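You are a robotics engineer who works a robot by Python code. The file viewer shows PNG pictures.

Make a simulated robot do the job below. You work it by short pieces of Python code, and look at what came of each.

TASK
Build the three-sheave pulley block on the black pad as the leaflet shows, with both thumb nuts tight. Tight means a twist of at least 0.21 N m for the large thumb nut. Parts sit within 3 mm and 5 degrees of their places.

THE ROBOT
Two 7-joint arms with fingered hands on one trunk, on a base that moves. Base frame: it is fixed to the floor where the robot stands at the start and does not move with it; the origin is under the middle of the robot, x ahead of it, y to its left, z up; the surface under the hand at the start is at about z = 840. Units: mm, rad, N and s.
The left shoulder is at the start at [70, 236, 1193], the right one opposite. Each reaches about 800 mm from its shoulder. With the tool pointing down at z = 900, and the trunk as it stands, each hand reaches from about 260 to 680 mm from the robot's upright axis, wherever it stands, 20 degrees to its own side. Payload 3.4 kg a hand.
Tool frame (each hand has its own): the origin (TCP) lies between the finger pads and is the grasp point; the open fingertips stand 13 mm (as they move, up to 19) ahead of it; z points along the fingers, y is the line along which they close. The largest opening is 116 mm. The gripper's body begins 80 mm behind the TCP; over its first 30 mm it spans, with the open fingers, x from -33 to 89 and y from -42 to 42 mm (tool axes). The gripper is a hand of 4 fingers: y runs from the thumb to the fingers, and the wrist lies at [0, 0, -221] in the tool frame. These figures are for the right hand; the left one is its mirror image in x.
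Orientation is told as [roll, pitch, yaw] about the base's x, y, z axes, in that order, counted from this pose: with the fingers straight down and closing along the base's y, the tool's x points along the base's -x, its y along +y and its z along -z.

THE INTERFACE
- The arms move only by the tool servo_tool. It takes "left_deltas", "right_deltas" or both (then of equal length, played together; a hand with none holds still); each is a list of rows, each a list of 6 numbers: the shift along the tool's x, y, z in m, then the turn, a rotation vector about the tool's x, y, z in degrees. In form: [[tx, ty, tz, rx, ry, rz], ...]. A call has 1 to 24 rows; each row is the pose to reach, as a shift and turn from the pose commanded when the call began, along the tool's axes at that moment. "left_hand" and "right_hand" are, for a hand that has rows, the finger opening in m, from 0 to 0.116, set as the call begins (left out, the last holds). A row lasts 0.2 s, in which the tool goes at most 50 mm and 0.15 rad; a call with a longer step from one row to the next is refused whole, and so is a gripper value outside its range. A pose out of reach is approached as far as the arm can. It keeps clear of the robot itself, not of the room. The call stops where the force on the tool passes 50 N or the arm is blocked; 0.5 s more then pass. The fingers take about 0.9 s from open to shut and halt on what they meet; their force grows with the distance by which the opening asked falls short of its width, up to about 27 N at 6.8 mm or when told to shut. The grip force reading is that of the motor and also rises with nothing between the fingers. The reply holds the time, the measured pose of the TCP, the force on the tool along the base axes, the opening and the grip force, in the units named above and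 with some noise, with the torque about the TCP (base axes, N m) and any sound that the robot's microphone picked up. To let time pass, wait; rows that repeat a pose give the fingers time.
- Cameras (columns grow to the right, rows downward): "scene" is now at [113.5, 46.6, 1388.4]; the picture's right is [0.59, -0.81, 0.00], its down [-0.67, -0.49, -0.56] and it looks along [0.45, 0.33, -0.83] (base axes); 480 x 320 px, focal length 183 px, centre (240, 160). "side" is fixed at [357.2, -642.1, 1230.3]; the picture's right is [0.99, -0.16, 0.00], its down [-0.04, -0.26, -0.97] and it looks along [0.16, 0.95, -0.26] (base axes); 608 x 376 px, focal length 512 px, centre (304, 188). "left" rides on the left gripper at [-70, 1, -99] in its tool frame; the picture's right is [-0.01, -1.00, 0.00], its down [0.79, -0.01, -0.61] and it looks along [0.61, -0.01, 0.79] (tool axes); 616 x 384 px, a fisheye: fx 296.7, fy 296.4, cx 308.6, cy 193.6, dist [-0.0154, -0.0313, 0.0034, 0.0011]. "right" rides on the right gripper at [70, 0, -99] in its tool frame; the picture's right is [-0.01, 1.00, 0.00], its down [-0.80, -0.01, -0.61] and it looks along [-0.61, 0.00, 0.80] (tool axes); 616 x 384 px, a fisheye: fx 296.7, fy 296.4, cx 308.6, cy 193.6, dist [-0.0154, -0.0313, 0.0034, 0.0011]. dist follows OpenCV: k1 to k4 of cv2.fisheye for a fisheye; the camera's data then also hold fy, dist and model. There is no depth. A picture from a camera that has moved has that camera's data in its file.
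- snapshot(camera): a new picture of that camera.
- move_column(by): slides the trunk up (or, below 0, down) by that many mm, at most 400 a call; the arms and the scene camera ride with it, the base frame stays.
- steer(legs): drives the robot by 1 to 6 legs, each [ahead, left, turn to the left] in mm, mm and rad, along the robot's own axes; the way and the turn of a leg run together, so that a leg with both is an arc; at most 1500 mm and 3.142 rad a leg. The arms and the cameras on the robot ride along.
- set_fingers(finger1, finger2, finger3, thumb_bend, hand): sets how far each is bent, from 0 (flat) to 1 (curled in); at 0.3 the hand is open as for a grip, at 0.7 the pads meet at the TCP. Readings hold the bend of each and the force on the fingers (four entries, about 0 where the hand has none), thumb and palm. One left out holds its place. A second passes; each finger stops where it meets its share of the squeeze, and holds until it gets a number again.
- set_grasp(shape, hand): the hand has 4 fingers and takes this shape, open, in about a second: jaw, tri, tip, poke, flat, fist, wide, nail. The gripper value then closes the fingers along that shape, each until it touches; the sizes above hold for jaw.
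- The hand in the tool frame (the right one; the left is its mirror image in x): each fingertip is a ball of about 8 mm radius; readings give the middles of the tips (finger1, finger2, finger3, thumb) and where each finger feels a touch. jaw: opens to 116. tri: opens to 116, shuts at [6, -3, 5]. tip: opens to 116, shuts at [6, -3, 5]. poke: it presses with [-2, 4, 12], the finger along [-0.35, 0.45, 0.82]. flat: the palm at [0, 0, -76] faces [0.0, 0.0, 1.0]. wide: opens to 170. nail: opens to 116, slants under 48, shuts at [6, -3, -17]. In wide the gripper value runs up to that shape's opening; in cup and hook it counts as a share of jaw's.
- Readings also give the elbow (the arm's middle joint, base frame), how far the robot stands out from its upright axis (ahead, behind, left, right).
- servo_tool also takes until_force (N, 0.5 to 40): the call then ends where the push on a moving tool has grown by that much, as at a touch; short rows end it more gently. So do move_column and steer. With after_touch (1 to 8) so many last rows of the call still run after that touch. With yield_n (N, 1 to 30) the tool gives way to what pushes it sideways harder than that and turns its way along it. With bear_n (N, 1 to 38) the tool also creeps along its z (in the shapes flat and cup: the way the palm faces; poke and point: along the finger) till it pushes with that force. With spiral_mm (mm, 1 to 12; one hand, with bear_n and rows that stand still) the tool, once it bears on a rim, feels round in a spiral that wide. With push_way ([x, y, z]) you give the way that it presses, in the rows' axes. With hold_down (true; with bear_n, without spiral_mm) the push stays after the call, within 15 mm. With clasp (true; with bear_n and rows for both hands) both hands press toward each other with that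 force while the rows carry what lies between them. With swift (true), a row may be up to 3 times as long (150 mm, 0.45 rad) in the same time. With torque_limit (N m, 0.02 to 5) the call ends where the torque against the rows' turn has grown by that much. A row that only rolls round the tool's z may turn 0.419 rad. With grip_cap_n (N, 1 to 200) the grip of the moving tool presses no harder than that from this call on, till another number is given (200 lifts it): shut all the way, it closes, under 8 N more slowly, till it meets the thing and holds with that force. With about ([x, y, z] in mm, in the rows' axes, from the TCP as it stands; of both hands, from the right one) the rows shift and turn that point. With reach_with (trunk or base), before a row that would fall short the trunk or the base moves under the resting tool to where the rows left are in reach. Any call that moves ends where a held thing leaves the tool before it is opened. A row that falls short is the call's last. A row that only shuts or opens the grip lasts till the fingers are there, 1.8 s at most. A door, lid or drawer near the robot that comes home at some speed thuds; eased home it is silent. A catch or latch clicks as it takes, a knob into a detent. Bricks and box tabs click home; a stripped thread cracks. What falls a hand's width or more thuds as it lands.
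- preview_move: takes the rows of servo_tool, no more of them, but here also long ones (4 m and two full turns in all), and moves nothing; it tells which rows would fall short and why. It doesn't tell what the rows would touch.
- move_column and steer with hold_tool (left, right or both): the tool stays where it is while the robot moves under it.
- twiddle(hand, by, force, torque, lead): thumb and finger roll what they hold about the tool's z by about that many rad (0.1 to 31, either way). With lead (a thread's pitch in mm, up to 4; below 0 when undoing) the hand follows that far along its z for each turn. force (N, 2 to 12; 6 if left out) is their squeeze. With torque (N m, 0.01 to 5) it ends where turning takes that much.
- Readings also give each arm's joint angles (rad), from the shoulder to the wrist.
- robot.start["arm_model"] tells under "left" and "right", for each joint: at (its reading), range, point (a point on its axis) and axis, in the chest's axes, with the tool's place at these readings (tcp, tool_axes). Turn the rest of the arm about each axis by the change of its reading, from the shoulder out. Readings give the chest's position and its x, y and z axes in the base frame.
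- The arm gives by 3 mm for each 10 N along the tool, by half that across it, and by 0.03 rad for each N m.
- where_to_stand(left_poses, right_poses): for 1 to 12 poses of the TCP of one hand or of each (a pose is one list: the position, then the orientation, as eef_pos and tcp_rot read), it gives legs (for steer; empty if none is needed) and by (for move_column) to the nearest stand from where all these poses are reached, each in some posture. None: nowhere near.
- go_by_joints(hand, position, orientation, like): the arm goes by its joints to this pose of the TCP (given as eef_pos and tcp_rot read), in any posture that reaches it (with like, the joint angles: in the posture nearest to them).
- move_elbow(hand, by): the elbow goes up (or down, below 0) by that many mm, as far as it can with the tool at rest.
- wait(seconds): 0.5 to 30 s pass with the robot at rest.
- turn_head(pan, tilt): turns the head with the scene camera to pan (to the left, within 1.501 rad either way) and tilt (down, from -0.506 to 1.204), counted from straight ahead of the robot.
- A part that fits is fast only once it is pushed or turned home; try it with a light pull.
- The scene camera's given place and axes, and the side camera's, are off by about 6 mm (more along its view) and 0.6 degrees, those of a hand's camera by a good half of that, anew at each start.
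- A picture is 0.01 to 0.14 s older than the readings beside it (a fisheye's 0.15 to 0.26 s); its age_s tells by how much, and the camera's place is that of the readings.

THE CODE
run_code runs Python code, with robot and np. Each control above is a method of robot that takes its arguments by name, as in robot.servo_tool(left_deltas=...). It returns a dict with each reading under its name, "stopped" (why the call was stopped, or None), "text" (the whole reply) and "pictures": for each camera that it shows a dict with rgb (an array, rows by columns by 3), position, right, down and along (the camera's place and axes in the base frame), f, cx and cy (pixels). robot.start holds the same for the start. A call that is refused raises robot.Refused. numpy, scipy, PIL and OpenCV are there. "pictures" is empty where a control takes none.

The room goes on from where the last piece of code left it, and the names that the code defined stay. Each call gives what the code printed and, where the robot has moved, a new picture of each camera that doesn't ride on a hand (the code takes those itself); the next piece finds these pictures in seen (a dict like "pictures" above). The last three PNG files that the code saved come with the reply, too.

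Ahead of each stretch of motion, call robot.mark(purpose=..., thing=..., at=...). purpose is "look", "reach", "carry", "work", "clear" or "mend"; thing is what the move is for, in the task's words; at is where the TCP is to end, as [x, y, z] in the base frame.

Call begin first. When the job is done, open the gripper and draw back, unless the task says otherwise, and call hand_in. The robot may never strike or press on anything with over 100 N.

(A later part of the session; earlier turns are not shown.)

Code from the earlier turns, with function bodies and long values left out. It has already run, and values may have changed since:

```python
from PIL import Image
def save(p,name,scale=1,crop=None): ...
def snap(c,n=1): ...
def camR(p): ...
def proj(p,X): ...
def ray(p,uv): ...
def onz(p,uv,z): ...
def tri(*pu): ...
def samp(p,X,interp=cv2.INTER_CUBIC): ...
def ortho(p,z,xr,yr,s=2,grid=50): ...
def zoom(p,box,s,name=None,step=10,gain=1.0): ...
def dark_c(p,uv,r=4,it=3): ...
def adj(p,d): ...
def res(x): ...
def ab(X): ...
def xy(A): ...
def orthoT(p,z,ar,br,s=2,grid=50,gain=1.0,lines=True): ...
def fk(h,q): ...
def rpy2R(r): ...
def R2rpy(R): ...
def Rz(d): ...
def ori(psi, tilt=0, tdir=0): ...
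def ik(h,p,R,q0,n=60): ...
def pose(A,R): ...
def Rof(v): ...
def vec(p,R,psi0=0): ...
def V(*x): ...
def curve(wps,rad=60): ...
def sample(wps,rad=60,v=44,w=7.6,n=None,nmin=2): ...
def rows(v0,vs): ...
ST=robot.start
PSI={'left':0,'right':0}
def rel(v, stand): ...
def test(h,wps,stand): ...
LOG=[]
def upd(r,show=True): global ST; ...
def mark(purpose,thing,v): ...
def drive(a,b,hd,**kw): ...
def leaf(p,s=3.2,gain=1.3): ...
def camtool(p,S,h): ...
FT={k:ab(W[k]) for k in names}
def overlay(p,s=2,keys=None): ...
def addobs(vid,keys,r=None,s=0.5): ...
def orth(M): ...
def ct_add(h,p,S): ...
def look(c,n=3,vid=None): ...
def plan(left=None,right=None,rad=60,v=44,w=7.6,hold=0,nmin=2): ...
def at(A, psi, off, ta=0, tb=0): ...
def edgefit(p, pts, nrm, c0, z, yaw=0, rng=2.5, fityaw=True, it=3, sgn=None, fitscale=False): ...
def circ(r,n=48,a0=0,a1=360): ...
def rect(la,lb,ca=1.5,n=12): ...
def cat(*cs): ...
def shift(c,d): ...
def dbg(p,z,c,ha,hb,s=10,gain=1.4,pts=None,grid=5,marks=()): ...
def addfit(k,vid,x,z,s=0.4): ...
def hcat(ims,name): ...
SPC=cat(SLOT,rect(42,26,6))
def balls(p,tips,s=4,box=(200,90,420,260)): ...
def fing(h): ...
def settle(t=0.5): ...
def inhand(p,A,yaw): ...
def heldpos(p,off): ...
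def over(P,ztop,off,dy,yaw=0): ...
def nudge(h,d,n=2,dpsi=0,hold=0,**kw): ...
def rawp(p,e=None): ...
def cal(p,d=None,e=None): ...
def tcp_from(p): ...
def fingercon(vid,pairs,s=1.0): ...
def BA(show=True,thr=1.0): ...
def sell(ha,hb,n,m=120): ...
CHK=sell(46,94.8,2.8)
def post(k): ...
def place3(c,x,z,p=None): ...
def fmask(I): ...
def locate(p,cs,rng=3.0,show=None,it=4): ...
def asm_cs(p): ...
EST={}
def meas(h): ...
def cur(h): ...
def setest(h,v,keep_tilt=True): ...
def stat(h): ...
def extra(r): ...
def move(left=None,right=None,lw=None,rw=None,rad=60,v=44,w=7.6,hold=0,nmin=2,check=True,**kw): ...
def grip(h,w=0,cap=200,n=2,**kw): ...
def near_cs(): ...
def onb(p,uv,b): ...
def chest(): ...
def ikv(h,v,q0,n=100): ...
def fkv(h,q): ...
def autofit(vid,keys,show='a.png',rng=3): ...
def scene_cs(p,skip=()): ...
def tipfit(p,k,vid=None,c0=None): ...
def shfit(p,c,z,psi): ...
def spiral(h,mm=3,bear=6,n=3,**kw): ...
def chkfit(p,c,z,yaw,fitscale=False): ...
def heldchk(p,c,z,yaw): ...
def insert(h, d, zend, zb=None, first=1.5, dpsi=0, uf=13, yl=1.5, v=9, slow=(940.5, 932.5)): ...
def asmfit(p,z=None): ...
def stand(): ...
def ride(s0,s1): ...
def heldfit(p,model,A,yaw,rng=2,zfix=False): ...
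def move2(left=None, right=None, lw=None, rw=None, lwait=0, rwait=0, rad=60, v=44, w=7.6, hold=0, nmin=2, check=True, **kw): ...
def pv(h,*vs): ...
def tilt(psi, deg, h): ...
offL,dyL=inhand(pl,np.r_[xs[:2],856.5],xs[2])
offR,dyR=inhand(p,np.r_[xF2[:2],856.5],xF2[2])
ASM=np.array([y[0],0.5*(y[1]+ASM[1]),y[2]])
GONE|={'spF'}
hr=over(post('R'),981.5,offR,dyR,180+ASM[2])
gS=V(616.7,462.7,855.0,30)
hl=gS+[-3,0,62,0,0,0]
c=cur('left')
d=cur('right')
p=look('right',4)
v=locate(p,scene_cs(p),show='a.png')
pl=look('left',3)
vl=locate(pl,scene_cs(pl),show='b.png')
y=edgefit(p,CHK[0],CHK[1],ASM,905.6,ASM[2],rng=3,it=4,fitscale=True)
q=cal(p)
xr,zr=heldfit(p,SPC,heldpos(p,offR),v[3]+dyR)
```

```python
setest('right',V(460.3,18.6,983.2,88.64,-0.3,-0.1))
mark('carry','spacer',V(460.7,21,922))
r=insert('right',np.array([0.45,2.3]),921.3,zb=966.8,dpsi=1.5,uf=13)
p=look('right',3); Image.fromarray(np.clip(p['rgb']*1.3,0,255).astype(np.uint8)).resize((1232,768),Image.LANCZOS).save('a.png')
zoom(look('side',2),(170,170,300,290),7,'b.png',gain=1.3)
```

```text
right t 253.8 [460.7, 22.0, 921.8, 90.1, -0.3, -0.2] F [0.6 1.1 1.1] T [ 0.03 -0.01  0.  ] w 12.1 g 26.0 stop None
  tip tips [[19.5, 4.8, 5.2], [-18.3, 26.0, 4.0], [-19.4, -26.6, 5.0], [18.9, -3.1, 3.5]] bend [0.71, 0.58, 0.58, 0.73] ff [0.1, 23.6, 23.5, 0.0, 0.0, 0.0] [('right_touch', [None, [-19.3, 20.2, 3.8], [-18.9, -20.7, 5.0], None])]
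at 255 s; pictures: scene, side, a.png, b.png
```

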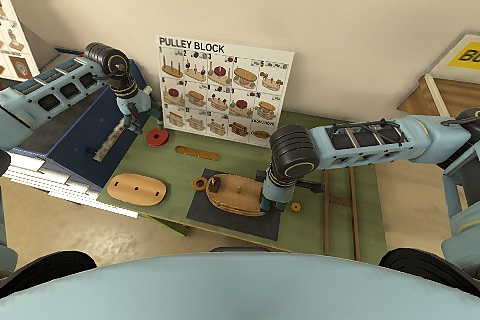

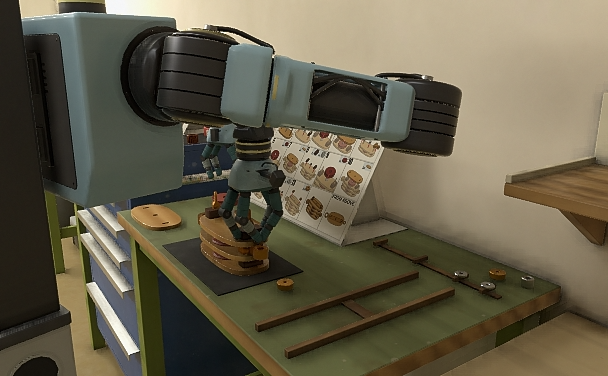

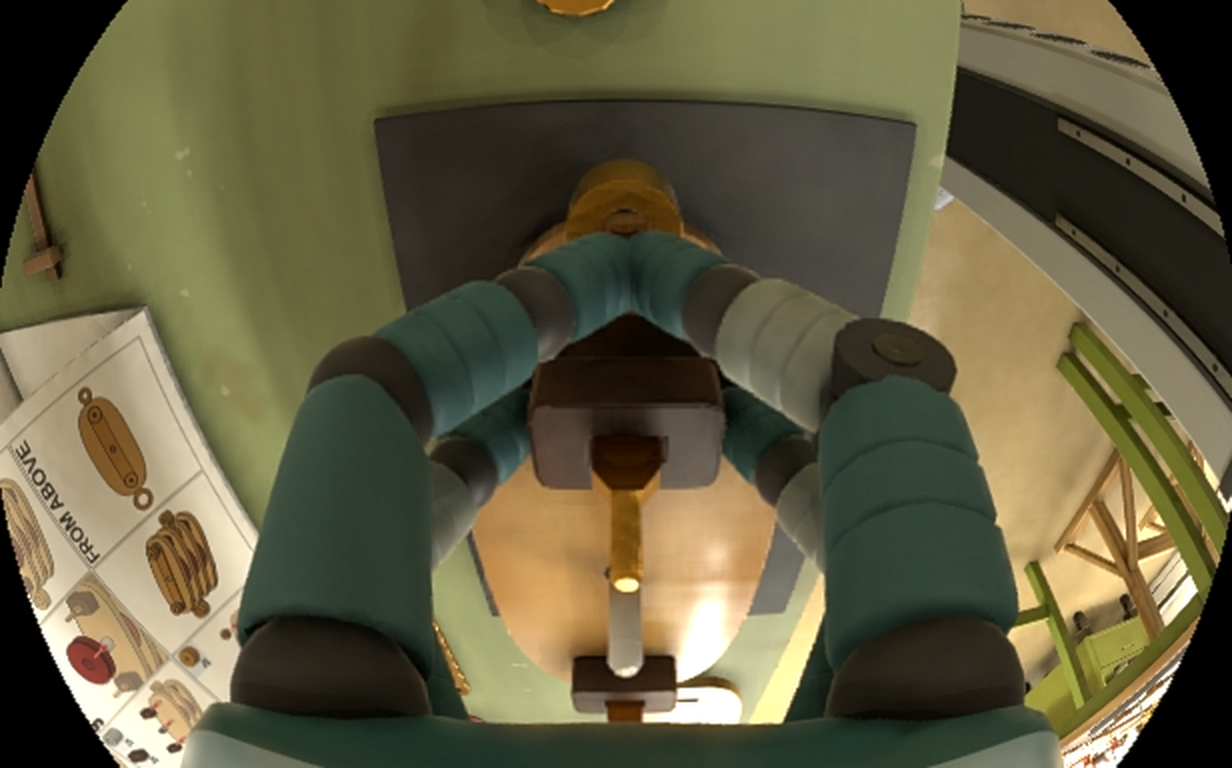

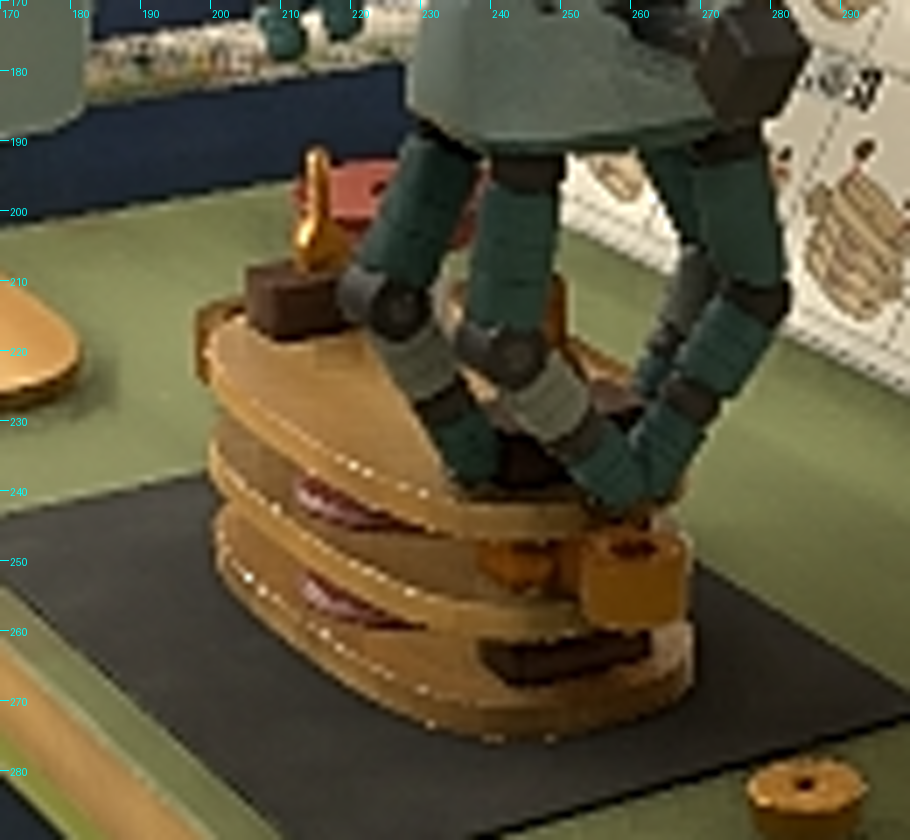

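```python
for L in LOG[-40:]:
    if 'right_elbow' in L: print(L['clock'],np.round(ab(L['right_eef_pos'])),np.round(ab(L['right_elbow'])),L['right_joint angles'])
ps=look('scene',3); pd=look('side',3)
zoom(ps,(380,50,480,150),9,'a.png',gain=1.2); zoom(pd,(490,140,608,260),8,'b.png',gain=1.2)
```

```text
131.7 [539. -75. 858.] [ 383. -331. 1150.] [1.353, 0.908, -1.686, 1.983, 1.326, -1.36, -0.454]
133.4 [539. -75. 858.] [ 380. -331. 1148.] [1.351, 0.908, -1.686, 1.984, 1.326, -1.36, -0.454]
133.9 [539. -75. 858.] [ 380. -331. 1148.] [1.351, 0.908, -1.686, 1.984, 1.326, -1.36, -0.454]
134.9 [539. -75. 858.] [ 380. -331. 1148.] [1.351, 0.908, -1.686, 1.984, 1.326, -1.36, -0.454]
135.4 [539. -75. 858.] [ 380. -331. 1148.] [1.351, 0.908, -1.686, 1.984, 1.326, -1.358, -0.456]
139.0 [479. 212. 978.] [ 463.  -93. 1193.] [1.567, -0.028, -1.546, 1.595, 1.56, -1.59, 0.068]
142.6 [476. 210. 956.] [ 467.  -95. 1180.] [1.524, -0.028, -1.58, 1.592, 1.532, -1.571, 0.049]
145.8 [476. 210. 910.] [ 462.  -94. 1160.] [1.45, -0.035, -1.649, 1.569, 1.457, -1.503, 0.042]
147.4 [475. 212. 897.] [ 462.  -92. 1154.] [1.428, -0.04, -1.67, 1.555, 1.436, -1.482, 0.038]
151.0 [475. 210. 896.] [ 460.  -91. 1152.] [1.424, -0.042, -1.672, 1.552, 1.435, -1.48, 0.037]
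155.4 [ 598. -152.  960.] [ 365. -350. 1182.] [1.475, 1.012, -1.485, 1.806, 1.522, -1.59, 0.81]
157.2 [ 598. -151.  960.] [ 365. -350. 1182.] [1.475, 1.012, -1.485, 1.806, 1.522, -1.59, 0.81]
157.7 [ 598. -151.  960.] [ 365. -350. 1182.] [1.475, 1.012, -1.485, 1.806, 1.522, -1.59, 0.81]
161.2 [ 598. -152.  960.] [ 365. -351. 1179.] [1.497, 1.011, -1.506, 1.805, 1.534, -1.587, 0.81]
164.9 [ 598. -152.  960.] [ 365. -351. 1179.] [1.497, 1.011, -1.506, 1.805, 1.534, -1.587, 0.81]
166.7 [ 598. -152.  960.] [ 365. -351. 1179.] [1.497, 1.011, -1.506, 1.805, 1.534, -1.587, 0.81]
170.4 [ 598. -150.  961.] [ 365. -348. 1185.] [1.492, 1.009, -1.51, 1.803, 1.529, -1.58, 0.81]
172.4 [692. -95. 960.] [ 513. -342. 1183.] [1.492, 1.011, -1.508, 1.803, 1.529, -1.58, 0.81]
172.9 [692. -95. 960.] [ 511. -341. 1183.] [1.492, 1.011, -1.51, 1.803, 1.529, -1.58, 0.81]
174.7 [ 801. -133.  897.] [ 541. -289. 1158.] [1.386, 0.782, -1.51, 1.169, 1.477, -1.457, 0.391]
176.6 [ 801. -131.  852.] [ 543. -282. 1142.] [1.335, 0.745, -1.562, 1.105, 1.484, -1.361, 0.344]
178.7 [ 802. -131.  852.] [ 543. -282. 1142.] [1.335, 0.745, -1.56, 1.107, 1.484, -1.36, 0.346]
179.2 [ 802. -131.  852.] [ 543. -282. 1142.] [1.335, 0.745, -1.56, 1.107, 1.482, -1.36, 0.346]
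184.1 [459.  23. 979.] [ 552. -266. 1189.] [1.527, 0.696, -1.51, 2.438, 1.576, -1.623, -1.159]
184.6 [459.  23. 979.] [ 552. -266. 1189.] [1.527, 0.696, -1.51, 2.436, 1.576, -1.623, -1.161]
190.1 [461.  26. 894.] [ 548. -265. 1146.] [1.365, 0.682, -1.709, 2.372, 1.271, -1.506, -1.204]
193.1 [ 621. -191.  922.] [ 418. -417. 1187.] [1.367, 1.452, -1.527, 2.133, 1.471, -1.445, -2.264]
194.5 [ 618. -192.  862.] [ 425. -412. 1171.] [1.246, 1.405, -1.597, 2.077, 1.358, -1.293, -2.251]
195.0 [ 618. -192.  863.] [ 426. -412. 1172.] [1.246, 1.407, -1.597, 2.077, 1.356, -1.293, -2.251]
198.8 [ 618. -192.  862.] [ 424. -413. 1171.] [1.246, 1.403, -1.597, 2.08, 1.356, -1.293, -2.246]
203.5 [ 618. -192.  863.] [ 424. -413. 1171.] [1.246, 1.403, -1.595, 2.08, 1.354, -1.295, -2.244]
208.9 [461. 106. 977.] [ 567. -179. 1189.] [1.545, 0.377, -1.538, 2.169, 1.564, -1.599, -1.112]
214.2 [460. 107. 907.] [ 567. -180. 1155.] [1.431, 0.375, -1.684, 2.14, 1.37, -1.497, -1.124]
218.8 [833. -25. 911.] [ 557. -236. 1157.] [1.421, 0.586, -1.518, 1.166, 1.34, -1.323, -0.906]
220.9 [809. -16. 855.] [ 563. -191. 1132.] [1.335, 0.408, -1.513, 0.867, 1.431, -1.401, -1.134]
223.6 [806. -20. 855.] [ 560. -196. 1134.] [1.328, 0.429, -1.515, 0.897, 1.426, -1.396, -1.114]
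230.2 [806. -20. 855.] [ 562. -193. 1134.] [1.328, 0.428, -1.515, 0.894, 1.426, -1.396, -1.115]
239.1 [806. -20. 855.] [ 561. -195. 1134.] [1.328, 0.429, -1.515, 0.897, 1.426, -1.396, -1.115]
246.3 [461.  20. 983.] [ 549. -272. 1178.] [1.459, 0.714, -1.449, 2.445, 1.553, -1.669, -1.148]
253.8 [460.  22. 922.] [ 544. -273. 1145.] [1.342, 0.712, -1.597, 2.414, 1.326, -1.585, -1.197]
at 258 s; pictures: a.png, b.png
```

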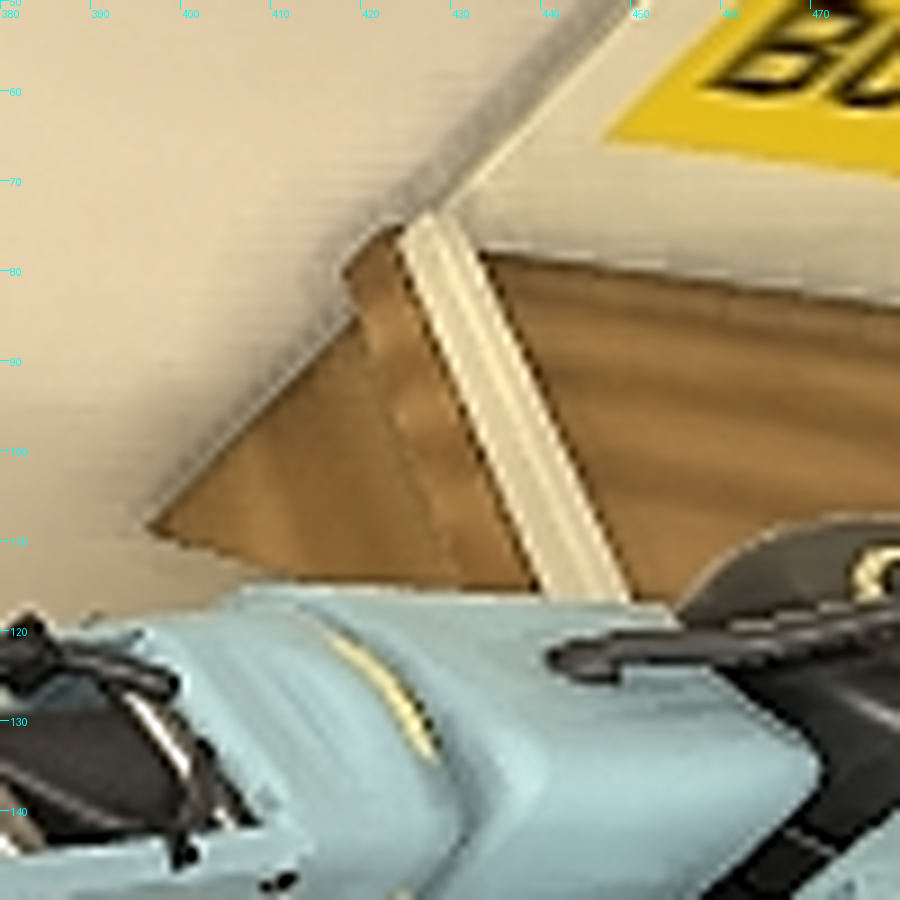

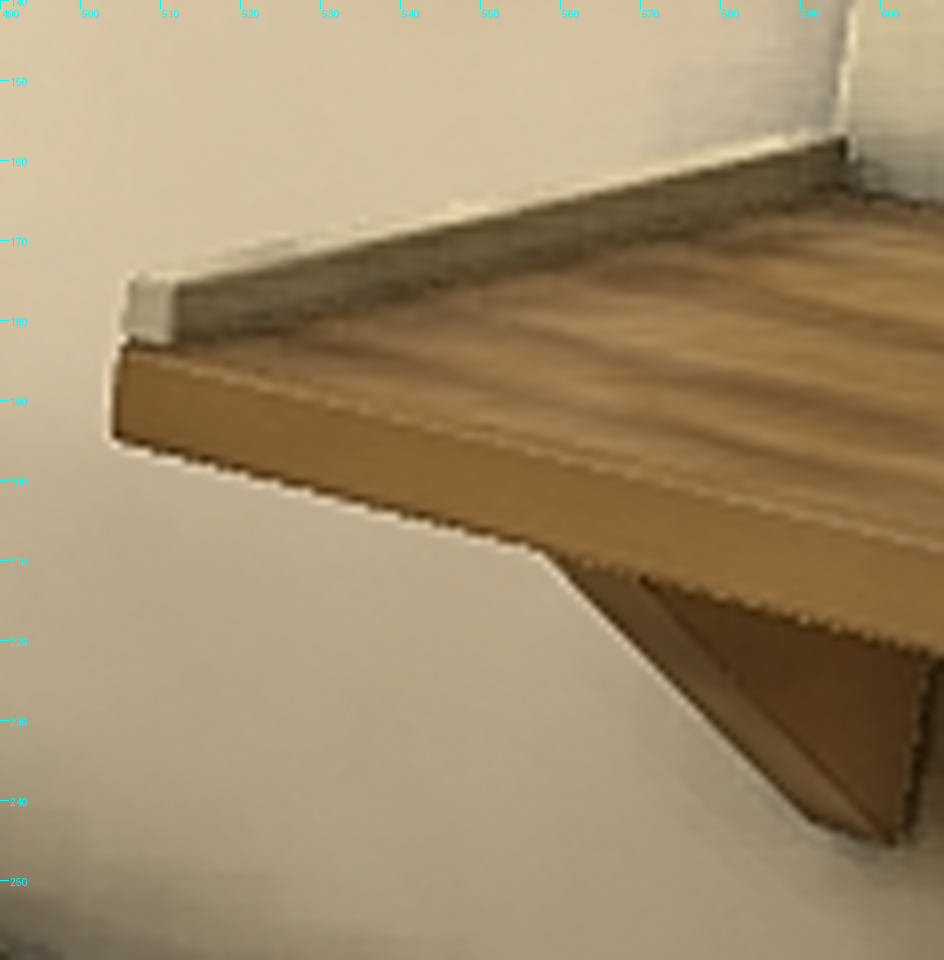

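```python
qs,qd=cal(ps),cal(pd)
for nm,us,ud in (('lip back',(426,74),(593,156)),('bracket',(396,108),(590.5,242))):
    X,e=tri((qs,np.array(us,float)),(qd,np.array(ud,float))); print(nm,ab(X),e)
print('front corner',onb(qd,np.array([505.5,174]),-332),onb(qd,np.array([503.5,194]),-332))
def armpts(v,q0=None):
    q,e1,e2=ikv('right',v,np.array([1.335,0.745,-1.56,1.105,1.484,-1.36,np.radians(-(v[3]+0))*0]) if q0 is None else q0)
    _,P=fkv('right',q); return q,P,e1
for psi,tl in ((-60,25),(-45,25),(-45,20),(-30,20),(-75,20)):
    g=at([819.5,-279.2,850],psi,[19,0,4.5],*tilt(psi,tl,'right')); q,P,e1=armpts(g)
    el,wr=P[3],P[5]; t=(650-el[0])/(wr[0]-el[0])
    tips=[g[:3]+ab(Rof(g)@[sx,sy,4.5]) for sx in (19,-19) for sy in (24,-24)]
    print(psi,tl,np.round(g,0),'elbow',np.round(el),'wrist',np.round(wr),'at a=650',np.round(el+t*(wr-el)),np.round(q,2),round(e1,1)); print('   tips',np.round(tips).tolist())
```

```text
lip back [ 866.16 -332.91 1068.46] [array([ 0.9, -0.9]), array([-0.9,  1.4])]
bracket [ 874.39 -346.64  931.2 ] [array([-0.2,  0.2]), array([ 0.3, -0.4])]
front corner [ 647.22 -332.   1071.97] [ 647.45 -332.   1044.37]
-60 25 [ 827. -292.  862.  -60.   13.  -22.] elbow [ 517. -330. 1160.] wrist [ 780. -211. 1063.] at a=650 [ 650. -270. 1111.] [ 1.38  0.95 -1.72  1.22  1.11 -1.28  0.14] 0.0
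   tips [[840.0, -267.0, 850.0], [799.0, -291.0, 850.0], [858.0, -297.0, 866.0], [816.0, -321.0, 866.0]]
-45 25 [ 830. -290.  862.  -45.   18.  -18.] elbow [ 504. -348. 1162.] wrist [ 764. -224. 1063.] at a=650 [ 650. -278. 1106.] [ 1.37  1.03 -1.71  1.32  1.08 -1.17 -0.07] 0.0
   tips [[836.0, -262.0, 850.0], [803.0, -296.0, 850.0], [861.0, -287.0, 866.0], [827.0, -321.0, 866.0]]
-45 20 [ 831. -291.  861.  -45.   14.  -14.] elbow [ 507. -344. 1160.] wrist [ 778. -237. 1069.] at a=650 [ 650. -287. 1112.] [ 1.36  1.01 -1.67  1.23  1.2  -1.18 -0.19] 0.0
   tips [[836.0, -262.0, 850.0], [803.0, -296.0, 850.0], [862.0, -287.0, 863.0], [828.0, -321.0, 863.0]]
-30 20 [ 834. -287.  861.  -30.   17.  -10.] elbow [ 497. -355. 1160.] wrist [ 768. -250. 1069.] at a=650 [ 650. -296. 1109.] [ 1.34  1.06 -1.65  1.28  1.21 -1.09 -0.45] 0.0
   tips [[832.0, -258.0, 850.0], [808.0, -300.0, 850.0], [862.0, -276.0, 863.0], [838.0, -318.0, 863.0]]
-75 20 [ 824. -295.  861.  -75.    5.  -19.] elbow [ 527. -314. 1156.] wrist [ 804. -222. 1069.] at a=650 [ 650. -273. 1117.] [ 1.37  0.88 -1.68  1.05  1.24 -1.35  0.25] 0.0
   tips [[843.0, -273.0, 850.0], [796.0, -285.0, 850.0], [852.0, -307.0, 863.0], [806.0, -320.0, 863.0]]
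at 258 s; pictures: none, as the robot has not moved
```

```python
ASM=np.array([461.6,114.3,-0.25])
setest('left',vl); m=meas('right'); setest('right',(m+cur('right'))/2)
gB=at([819.5,-279.2,850.3],-55,[19,0,4.5],*tilt(-55,27,'right')); hB=gB+[-14,12,48,0,0,0]; print(gB)
gS=V(617.0,462.7,855.2,30)
c=cur('right')
mark('reach','bush',hB)
r=move2(left=[gS+[0,0,30,0,0,0],gS],right=[V(c[0],c[1],1000,88),V(610,-130,1000,20,5,-6),V(760,-235,955,-45,12,-18),hB],lw=84,rw=54,rwait=2,rad=45,hold=1)
print(np.round(ab(ST['right_elbow'])))
p=look('right',4); v=locate(p,scene_cs(p),show='a.png'); print(v)
pl=look('left',3); vl=locate(pl,scene_cs(pl),show='b.png'); print(vl); print(shfit(pl,FT['shL2'],855.5,0))
```

```text
[ 828.04 -291.39  862.94  -55.     15.49  -22.12]
Traceback (most recent call last):
  File "code114", line 7, in <module>
    r=move2(left=[gS+[0,0,30,0,0,0],gS],right=[V(c[0],c[1],1000,88),V(610,-130,1000,20,5,-6),V(760,-235,955,-45,12,-18),hB],lw=84,rw=54,rwait=2,rad=45,hold=1)
  File "code89", line 10, in move2
    t=robot.preview_move(**a)['text']
      ~~~~~~~~~~~~~~~~~~^^^^^
Refused: the rows must be a list of 1 to 24 entries
at 260 s; pictures: none, as the robot has not moved
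```

```python
wp=[V(c[0],c[1],995,86),V(610,-130,1000,15,7,-9),V(760,-235,955,-35,13,-19),hB]
print(len(sample([c]+wp,45,46,8.2)))
r=move2(left=[gS+[0,0,30,0,0,0],gS],right=wp,lw=84,rw=54,rwait=2,rad=45,v=46,w=8.2,hold=0)
print(np.round(ab(ST['right_elbow'])))
p=look('right',4); v=locate(p,scene_cs(p),show='a.png'); print(v)
pl=look('left',3); vl=locate(pl,scene_cs(pl),show='b.png'); print(vl); print(shfit(pl,FT['shL2'],855.5,0))
```

```text
21
left t 267.6 [614.8, 463.0, 854.6, 30.0, 0.1, -0.2] F [-0.2  0.4 -0.2] T [-0.   -0.01  0.01] w 82.5 g 0.2 stop None
right t 267.6 [812.9, -279.4, 908.4, -55.1, 15.2, -21.8] F [ 0.1 -0.4  0.4] T [ 0.02 -0.02  0.01] w 54.3 g 0.1 stop None
[ 498. -356. 1157.]
  locate: e [-0.82  0.   -1.07  0.01  0.01 -0.01] inliers 24 / 32
[ 812.55 -279.26  907.68  -55.09   15.35  -21.88]
  locate: e [-0.61 -0.7   0.77  0.04 -0.02  0.03] inliers 34 / 61
[614.82 462.1  855.08  29.97   0.18  -0.16]
  hole [616.69 462.78   0.  ] (np.float64(0.09319268836423072), np.float64(0.2255128475899122)) rim [617.36 462.99   0.  ] (np.float64(0.12256451104028594), np.float64(0.11805684163861366))
[616.69 462.78   0.  ]
at 268 s; pictures: scene, side, a.png, b.png
```

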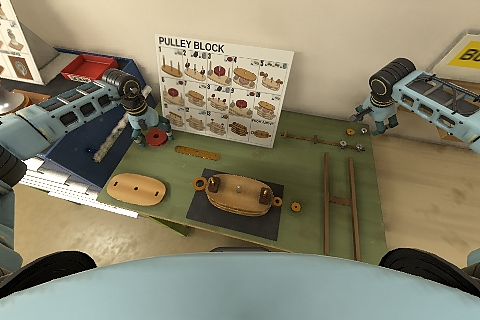

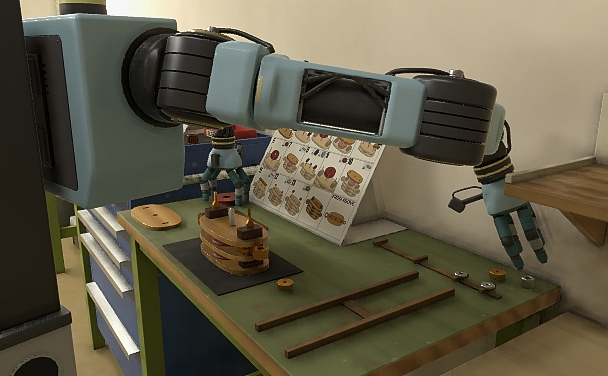

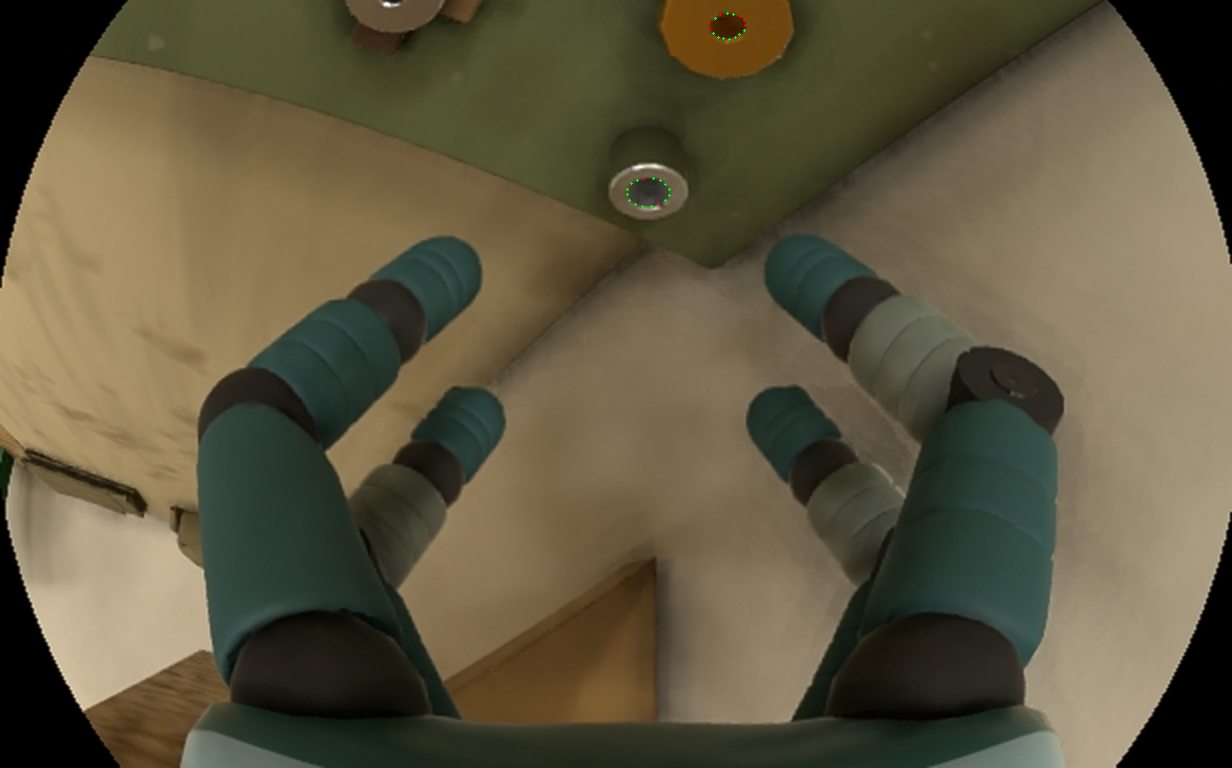

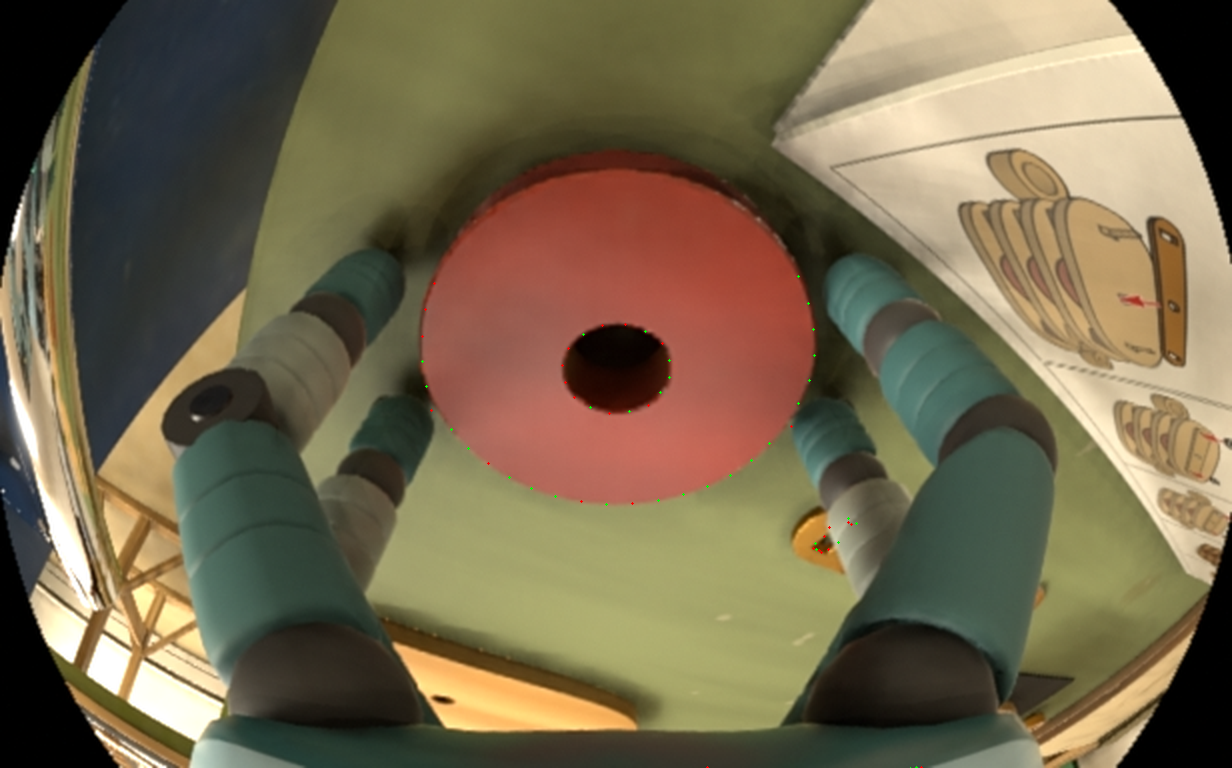

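```python
xb=edgefit(p,*circ(9.8,40),FT['buF'],855.6,fityaw=False,rng=2,it=4,fitscale=True); print(xb,edgefit.dbg[1:])
setest('right',v); setest('left',vl)
gB=at([xb[0],xb[1],850.3],-59,[19,0,4.5],*tilt(-59,28,'right')); print(gB)
gS=V(616.8,462.7,855.3,30)
mark('reach','bush',gB)
r=move2(left=[gS,gS],right=[gB+[-3,3,20,0,0,0],gB],lw=0,rw=34,rad=20,v=12,hold=2,grip_cap_n=16)
print(np.round(ab(ST['right_elbow']))); fing('left')
p=look('right',4); v=vec(*tcp_from(p),-59); print(v)
xb=edgefit(p,*circ(9.8,40),xb,855.6,fityaw=False,rng=2.5,it=4,fitscale=True); print(xb,edgefit.dbg[1:],inhand(p,np.r_[xb[:2],850],0))
Image.fromarray(np.clip(p['rgb']*1.4,0,255).astype(np.uint8)).resize((1232,768),Image.LANCZOS).save('a.png')
```

```text
[ 819.82 -279.43    0.  ] (np.float64(0.08839947516327043), np.float64(0.22008564615270265))
[ 827.37 -292.    863.19  -59.     14.42  -24.  ]
left t 269.2 [615.5, 463.7, 854.2, 30.0, 0.1, -0.2] F [ 0.3 -0.1  0.5] T [0.03 0.03 0.01] w 63.6 g 15.9 stop None
right t 269.2 [827.1, -291.4, 867.3, -58.8, 15.1, -23.9] F [-6.8  0.6  2.7] T [ 0.04 -0.49  0.26] w 34.0 g 0.0 stop None
  (estimate reset)
[ 510. -335. 1145.]
  tip tips [[-18.3, 42.1, 5.0], [18.5, 40.6, 5.6], [19.3, -38.9, 5.0], [-18.9, -39.5, 5.1]] bend [0.47, 0.47, 0.49, 0.49] ff [14.9, 14.0, 13.8, 0.0, 15.1, 0.1] [('left_touch', [[-17.1, 36.3, 4.6], [17.0, 35.9, 5.1], [17.3, -33.6, 5.0], [-16.5, -34.2, 4.9]])]
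[ 827.48 -290.64  867.01  -58.78   15.16  -23.9 ]
[ 820.82 -278.33    0.  ] (np.float64(0.18907799263850167), np.float64(0.15215096757088253)) (array([20.37,  0.55,  8.35]), np.float64(58.78139389850399))
at 269 s; pictures: scene, side, a.png
```

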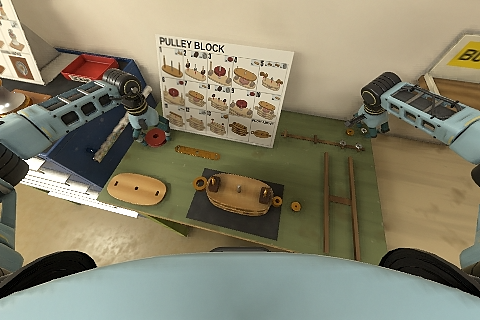

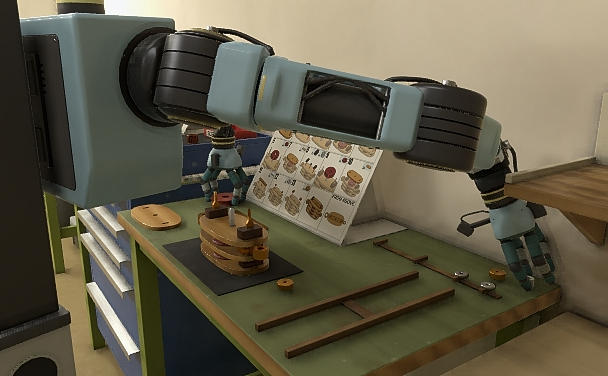

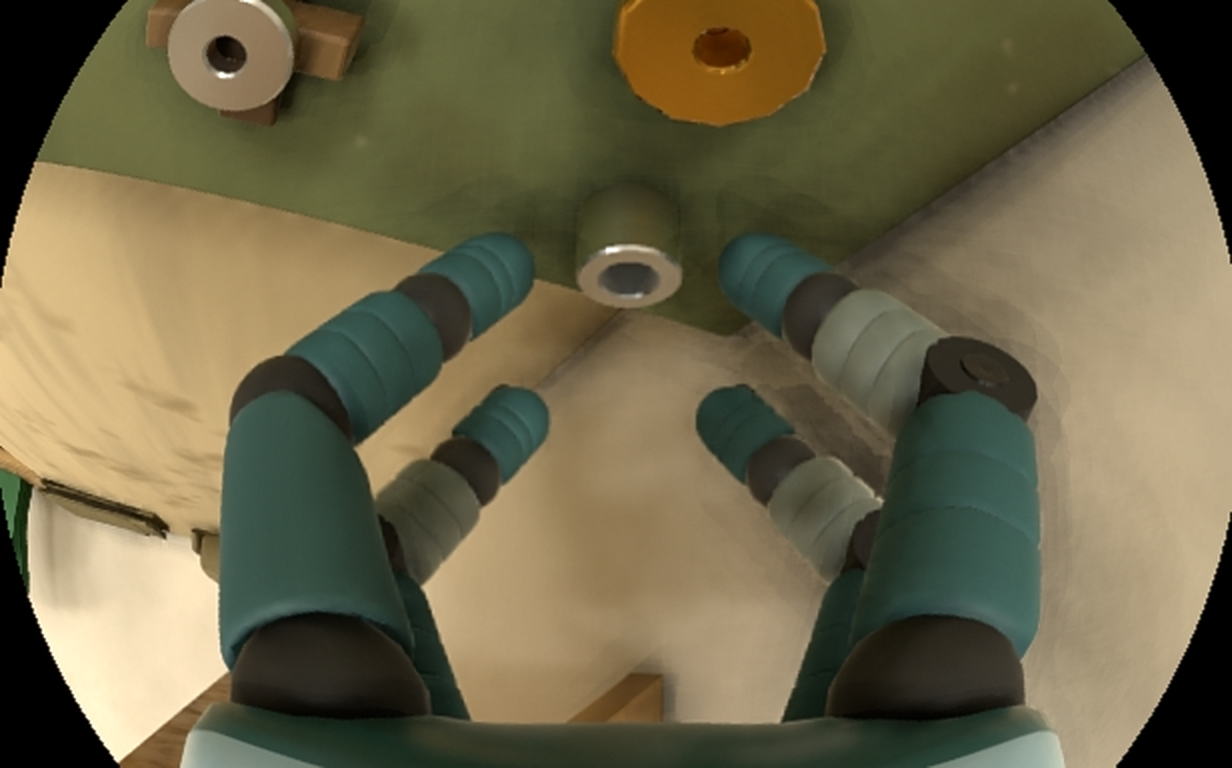

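```python
EST['right']=gB.copy(); PSI['right']=gB[3]
gB2=at([819.8,-279.2,850.0],-56,[19,0,4.5],*tilt(-56,32,'right')); print(gB2)
mark('mend','bush',gB2)
r=move2(right=[gB2],rw=26,nmin=2,hold=2)
p=look('right',4); v=vec(*tcp_from(p),-59); print(v)
xb=edgefit(p,*circ(9.8,40),xb,855.6,fityaw=False,rng=2.5,it=4,fitscale=True); print(xb,edgefit.dbg[1:],inhand(p,np.r_[xb[:2],850],0))
Image.fromarray(np.clip(p['rgb']*1.4,0,255).astype(np.uint8)).resize((1232,768),Image.LANCZOS).save('a.png')
```

```text
[ 827.48 -290.58  863.88  -56.     17.89  -26.53]
right t 270.6 [830.4, -290.2, 864.8, -55.8, 18.0, -26.3] F [0.  0.  0.8] T [-0.   -0.01 -0.03] w 25.5 g 0.0 stop None
[ 831.14 -290.54  866.05  -55.74   18.07  -26.29]
[ 821.3  -278.72    0.  ] (np.float64(0.6994327103056956), np.float64(-0.9681333986916367)) (array([21.48, -1.5 ,  5.53]), np.float64(55.73891446841813))
at 271 s; pictures: scene, side, a.png
```

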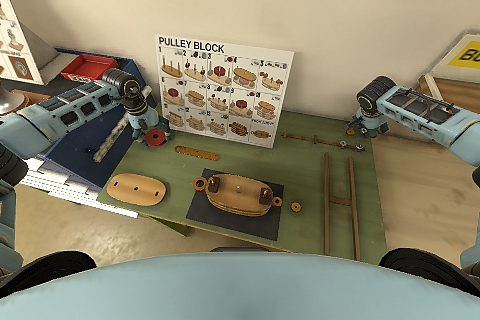

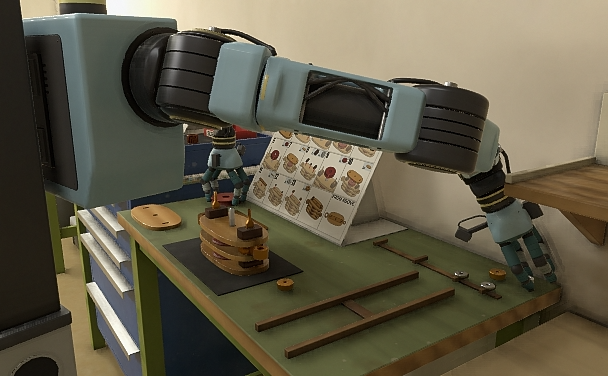

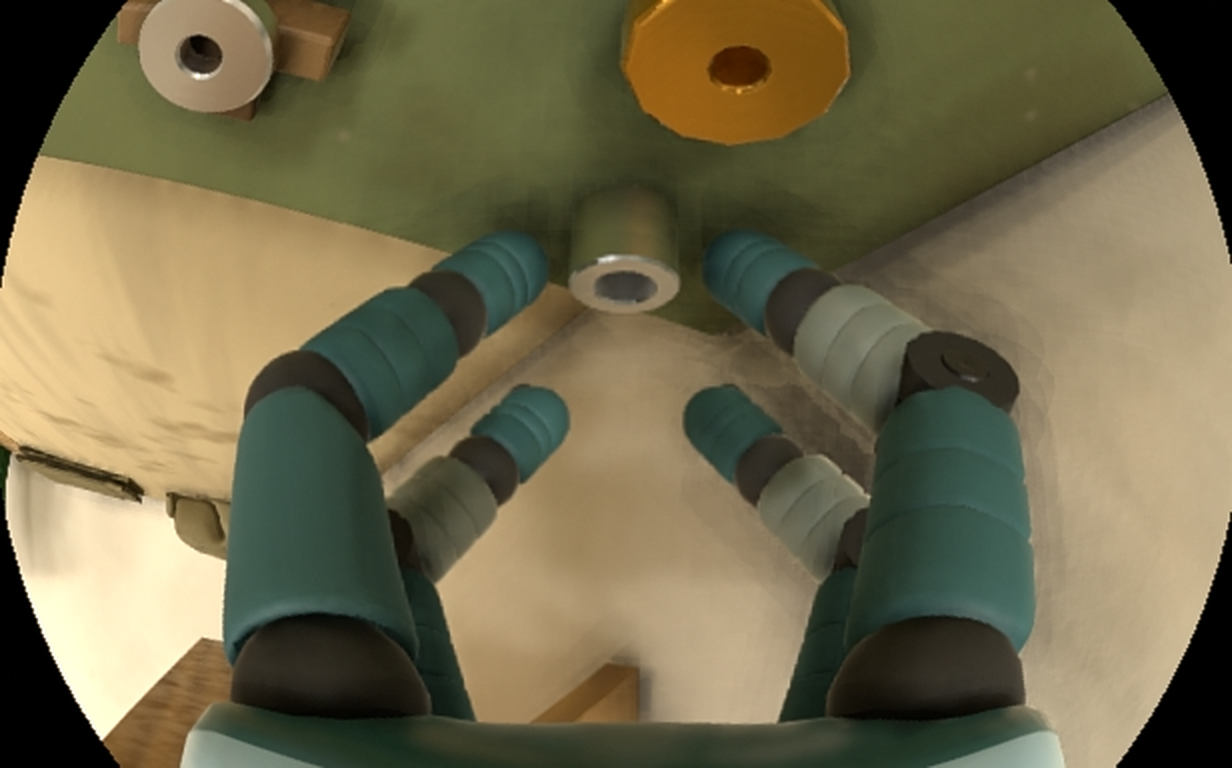

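```python
p=look('right',6); v=vec(*tcp_from(p),-56); print(v)
vv=locate(p,scene_cs(p)); print(vv)
c0=ab(onz(cal(p),np.array([311.8,142.5]),855.6))
xb=edgefit(p,*circ(5.6,40),c0,855.6,fityaw=False,rng=1.5,it=4,fitscale=True); print(c0,xb,edgefit.dbg[1:],inhand(p,np.r_[xb[:2],850],0))
xb2=edgefit(p,*circ(9.8,40),c0,855.6,fityaw=False,rng=1.2,it=4,fitscale=True); print(xb2,edgefit.dbg[1:])
dbg(p,855.6,xb,25,25,16,1.6).save('a.png')
P,R=tcp_from(p); print('pinch point',ab(P+R@[19,0,4.5]), ST['right_fingertips'])
```

```text
[ 831.14 -290.54  866.05  -55.74   18.07  -26.29]
  locate: e [-1.78 -1.36 -1.2   0.    0.01 -0.02] inliers 13 / 32
[ 829.33 -291.92  864.84  -55.75   18.06  -26.29]
[ 819.88 -278.87  855.6 ] [ 820.76 -279.4     0.  ] (np.float64(0.21189677885009653), np.float64(0.06682916884736124)) (array([20.72, -0.07,  4.58]), np.float64(55.753386565969834))
[ 820.27 -279.14    0.  ] (np.float64(0.1013236625194259), np.float64(0.2567076433750506))
pinch point [ 821.61 -280.54  850.98] [[18.6, 21.4, 4.6], [-19.3, 21.2, 5.4], [-19.3, -21.3, 5.1], [19.5, -21.4, 5.0]]
at 271 s; pictures: a.png
```

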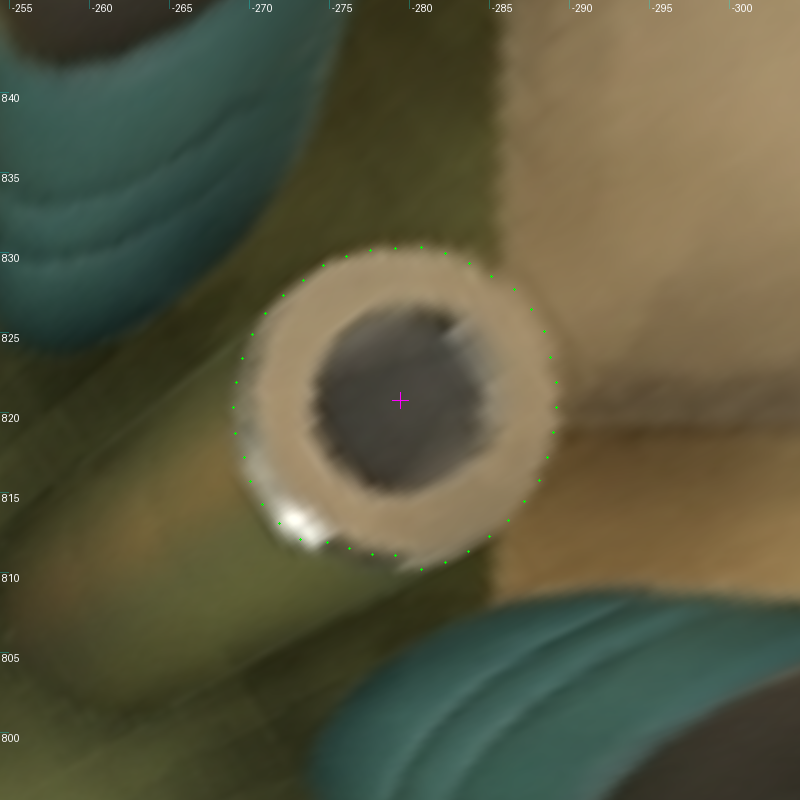

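```python
setest('right',vv)
t=vv+[-1.2,1.3,-0.7,0,0,0]
mark('reach','bush',t)
r=move2(right=[t],nmin=1,hold=3,rw=0,grip_cap_n=14,check=False)
settle(); fing('right'); stat('right')
p=look('right',5); vv=locate(p,scene_cs(p,skip=('buF',))); print(vv)
xb=edgefit(p,*circ(9.9,40),xb2,855.6,fityaw=False,rng=2,it=4,fitscale=True); print(xb,edgefit.dbg[1:],inhand(p,np.r_[xb[:2],850],0))
Image.fromarray(np.clip(p['rgb']*1.4,0,255).astype(np.uint8)).resize((1232,768),Image.LANCZOS).save('a.png'); dbg(p,855.6,xb,25,25,16,1.6).save('b.png')
```

```text
right t 272.0 [829.7, -289.8, 864.4, -55.8, 18.0, -26.3] F [-0.1  0.3  0.3] T [ 0.02  0.   -0.02] w 8.5 g 6.6 stop None
  tip tips [[19.2, 16.3, 3.9], [-19.1, 6.8, 3.5], [-18.9, -5.1, 4.5], [19.1, -15.0, 4.7]] bend [0.65, 0.71, 0.71, 0.65] ff [6.7, 0.0, 0.0, 0.0, 6.5, 0.0] [('right_touch', [[18.9, 9.6, 4.4], None, None, [17.8, -9.1, 5.2]])]
right t 272.5 [829.7, -289.8, 864.3, -55.8, 18.0, -26.3] F [ 0.  -0.1  0.3] T [ 0.01 -0.03  0.06] w 8.6 g 7.4 stop None
  locate: e [-1.43 -0.74 -1.08  0.    0.01 -0.  ] inliers 9 / 16
[ 829.12 -290.66  863.3   -55.78   17.99  -26.37]
[ 821.23 -277.67    0.  ] (np.float64(0.10302258911890488), np.float64(-0.45645112411814004)) (array([19.91,  0.77,  3.26]), np.float64(55.78399468478685))
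at 273 s; pictures: scene, side, a.png, b.png
```

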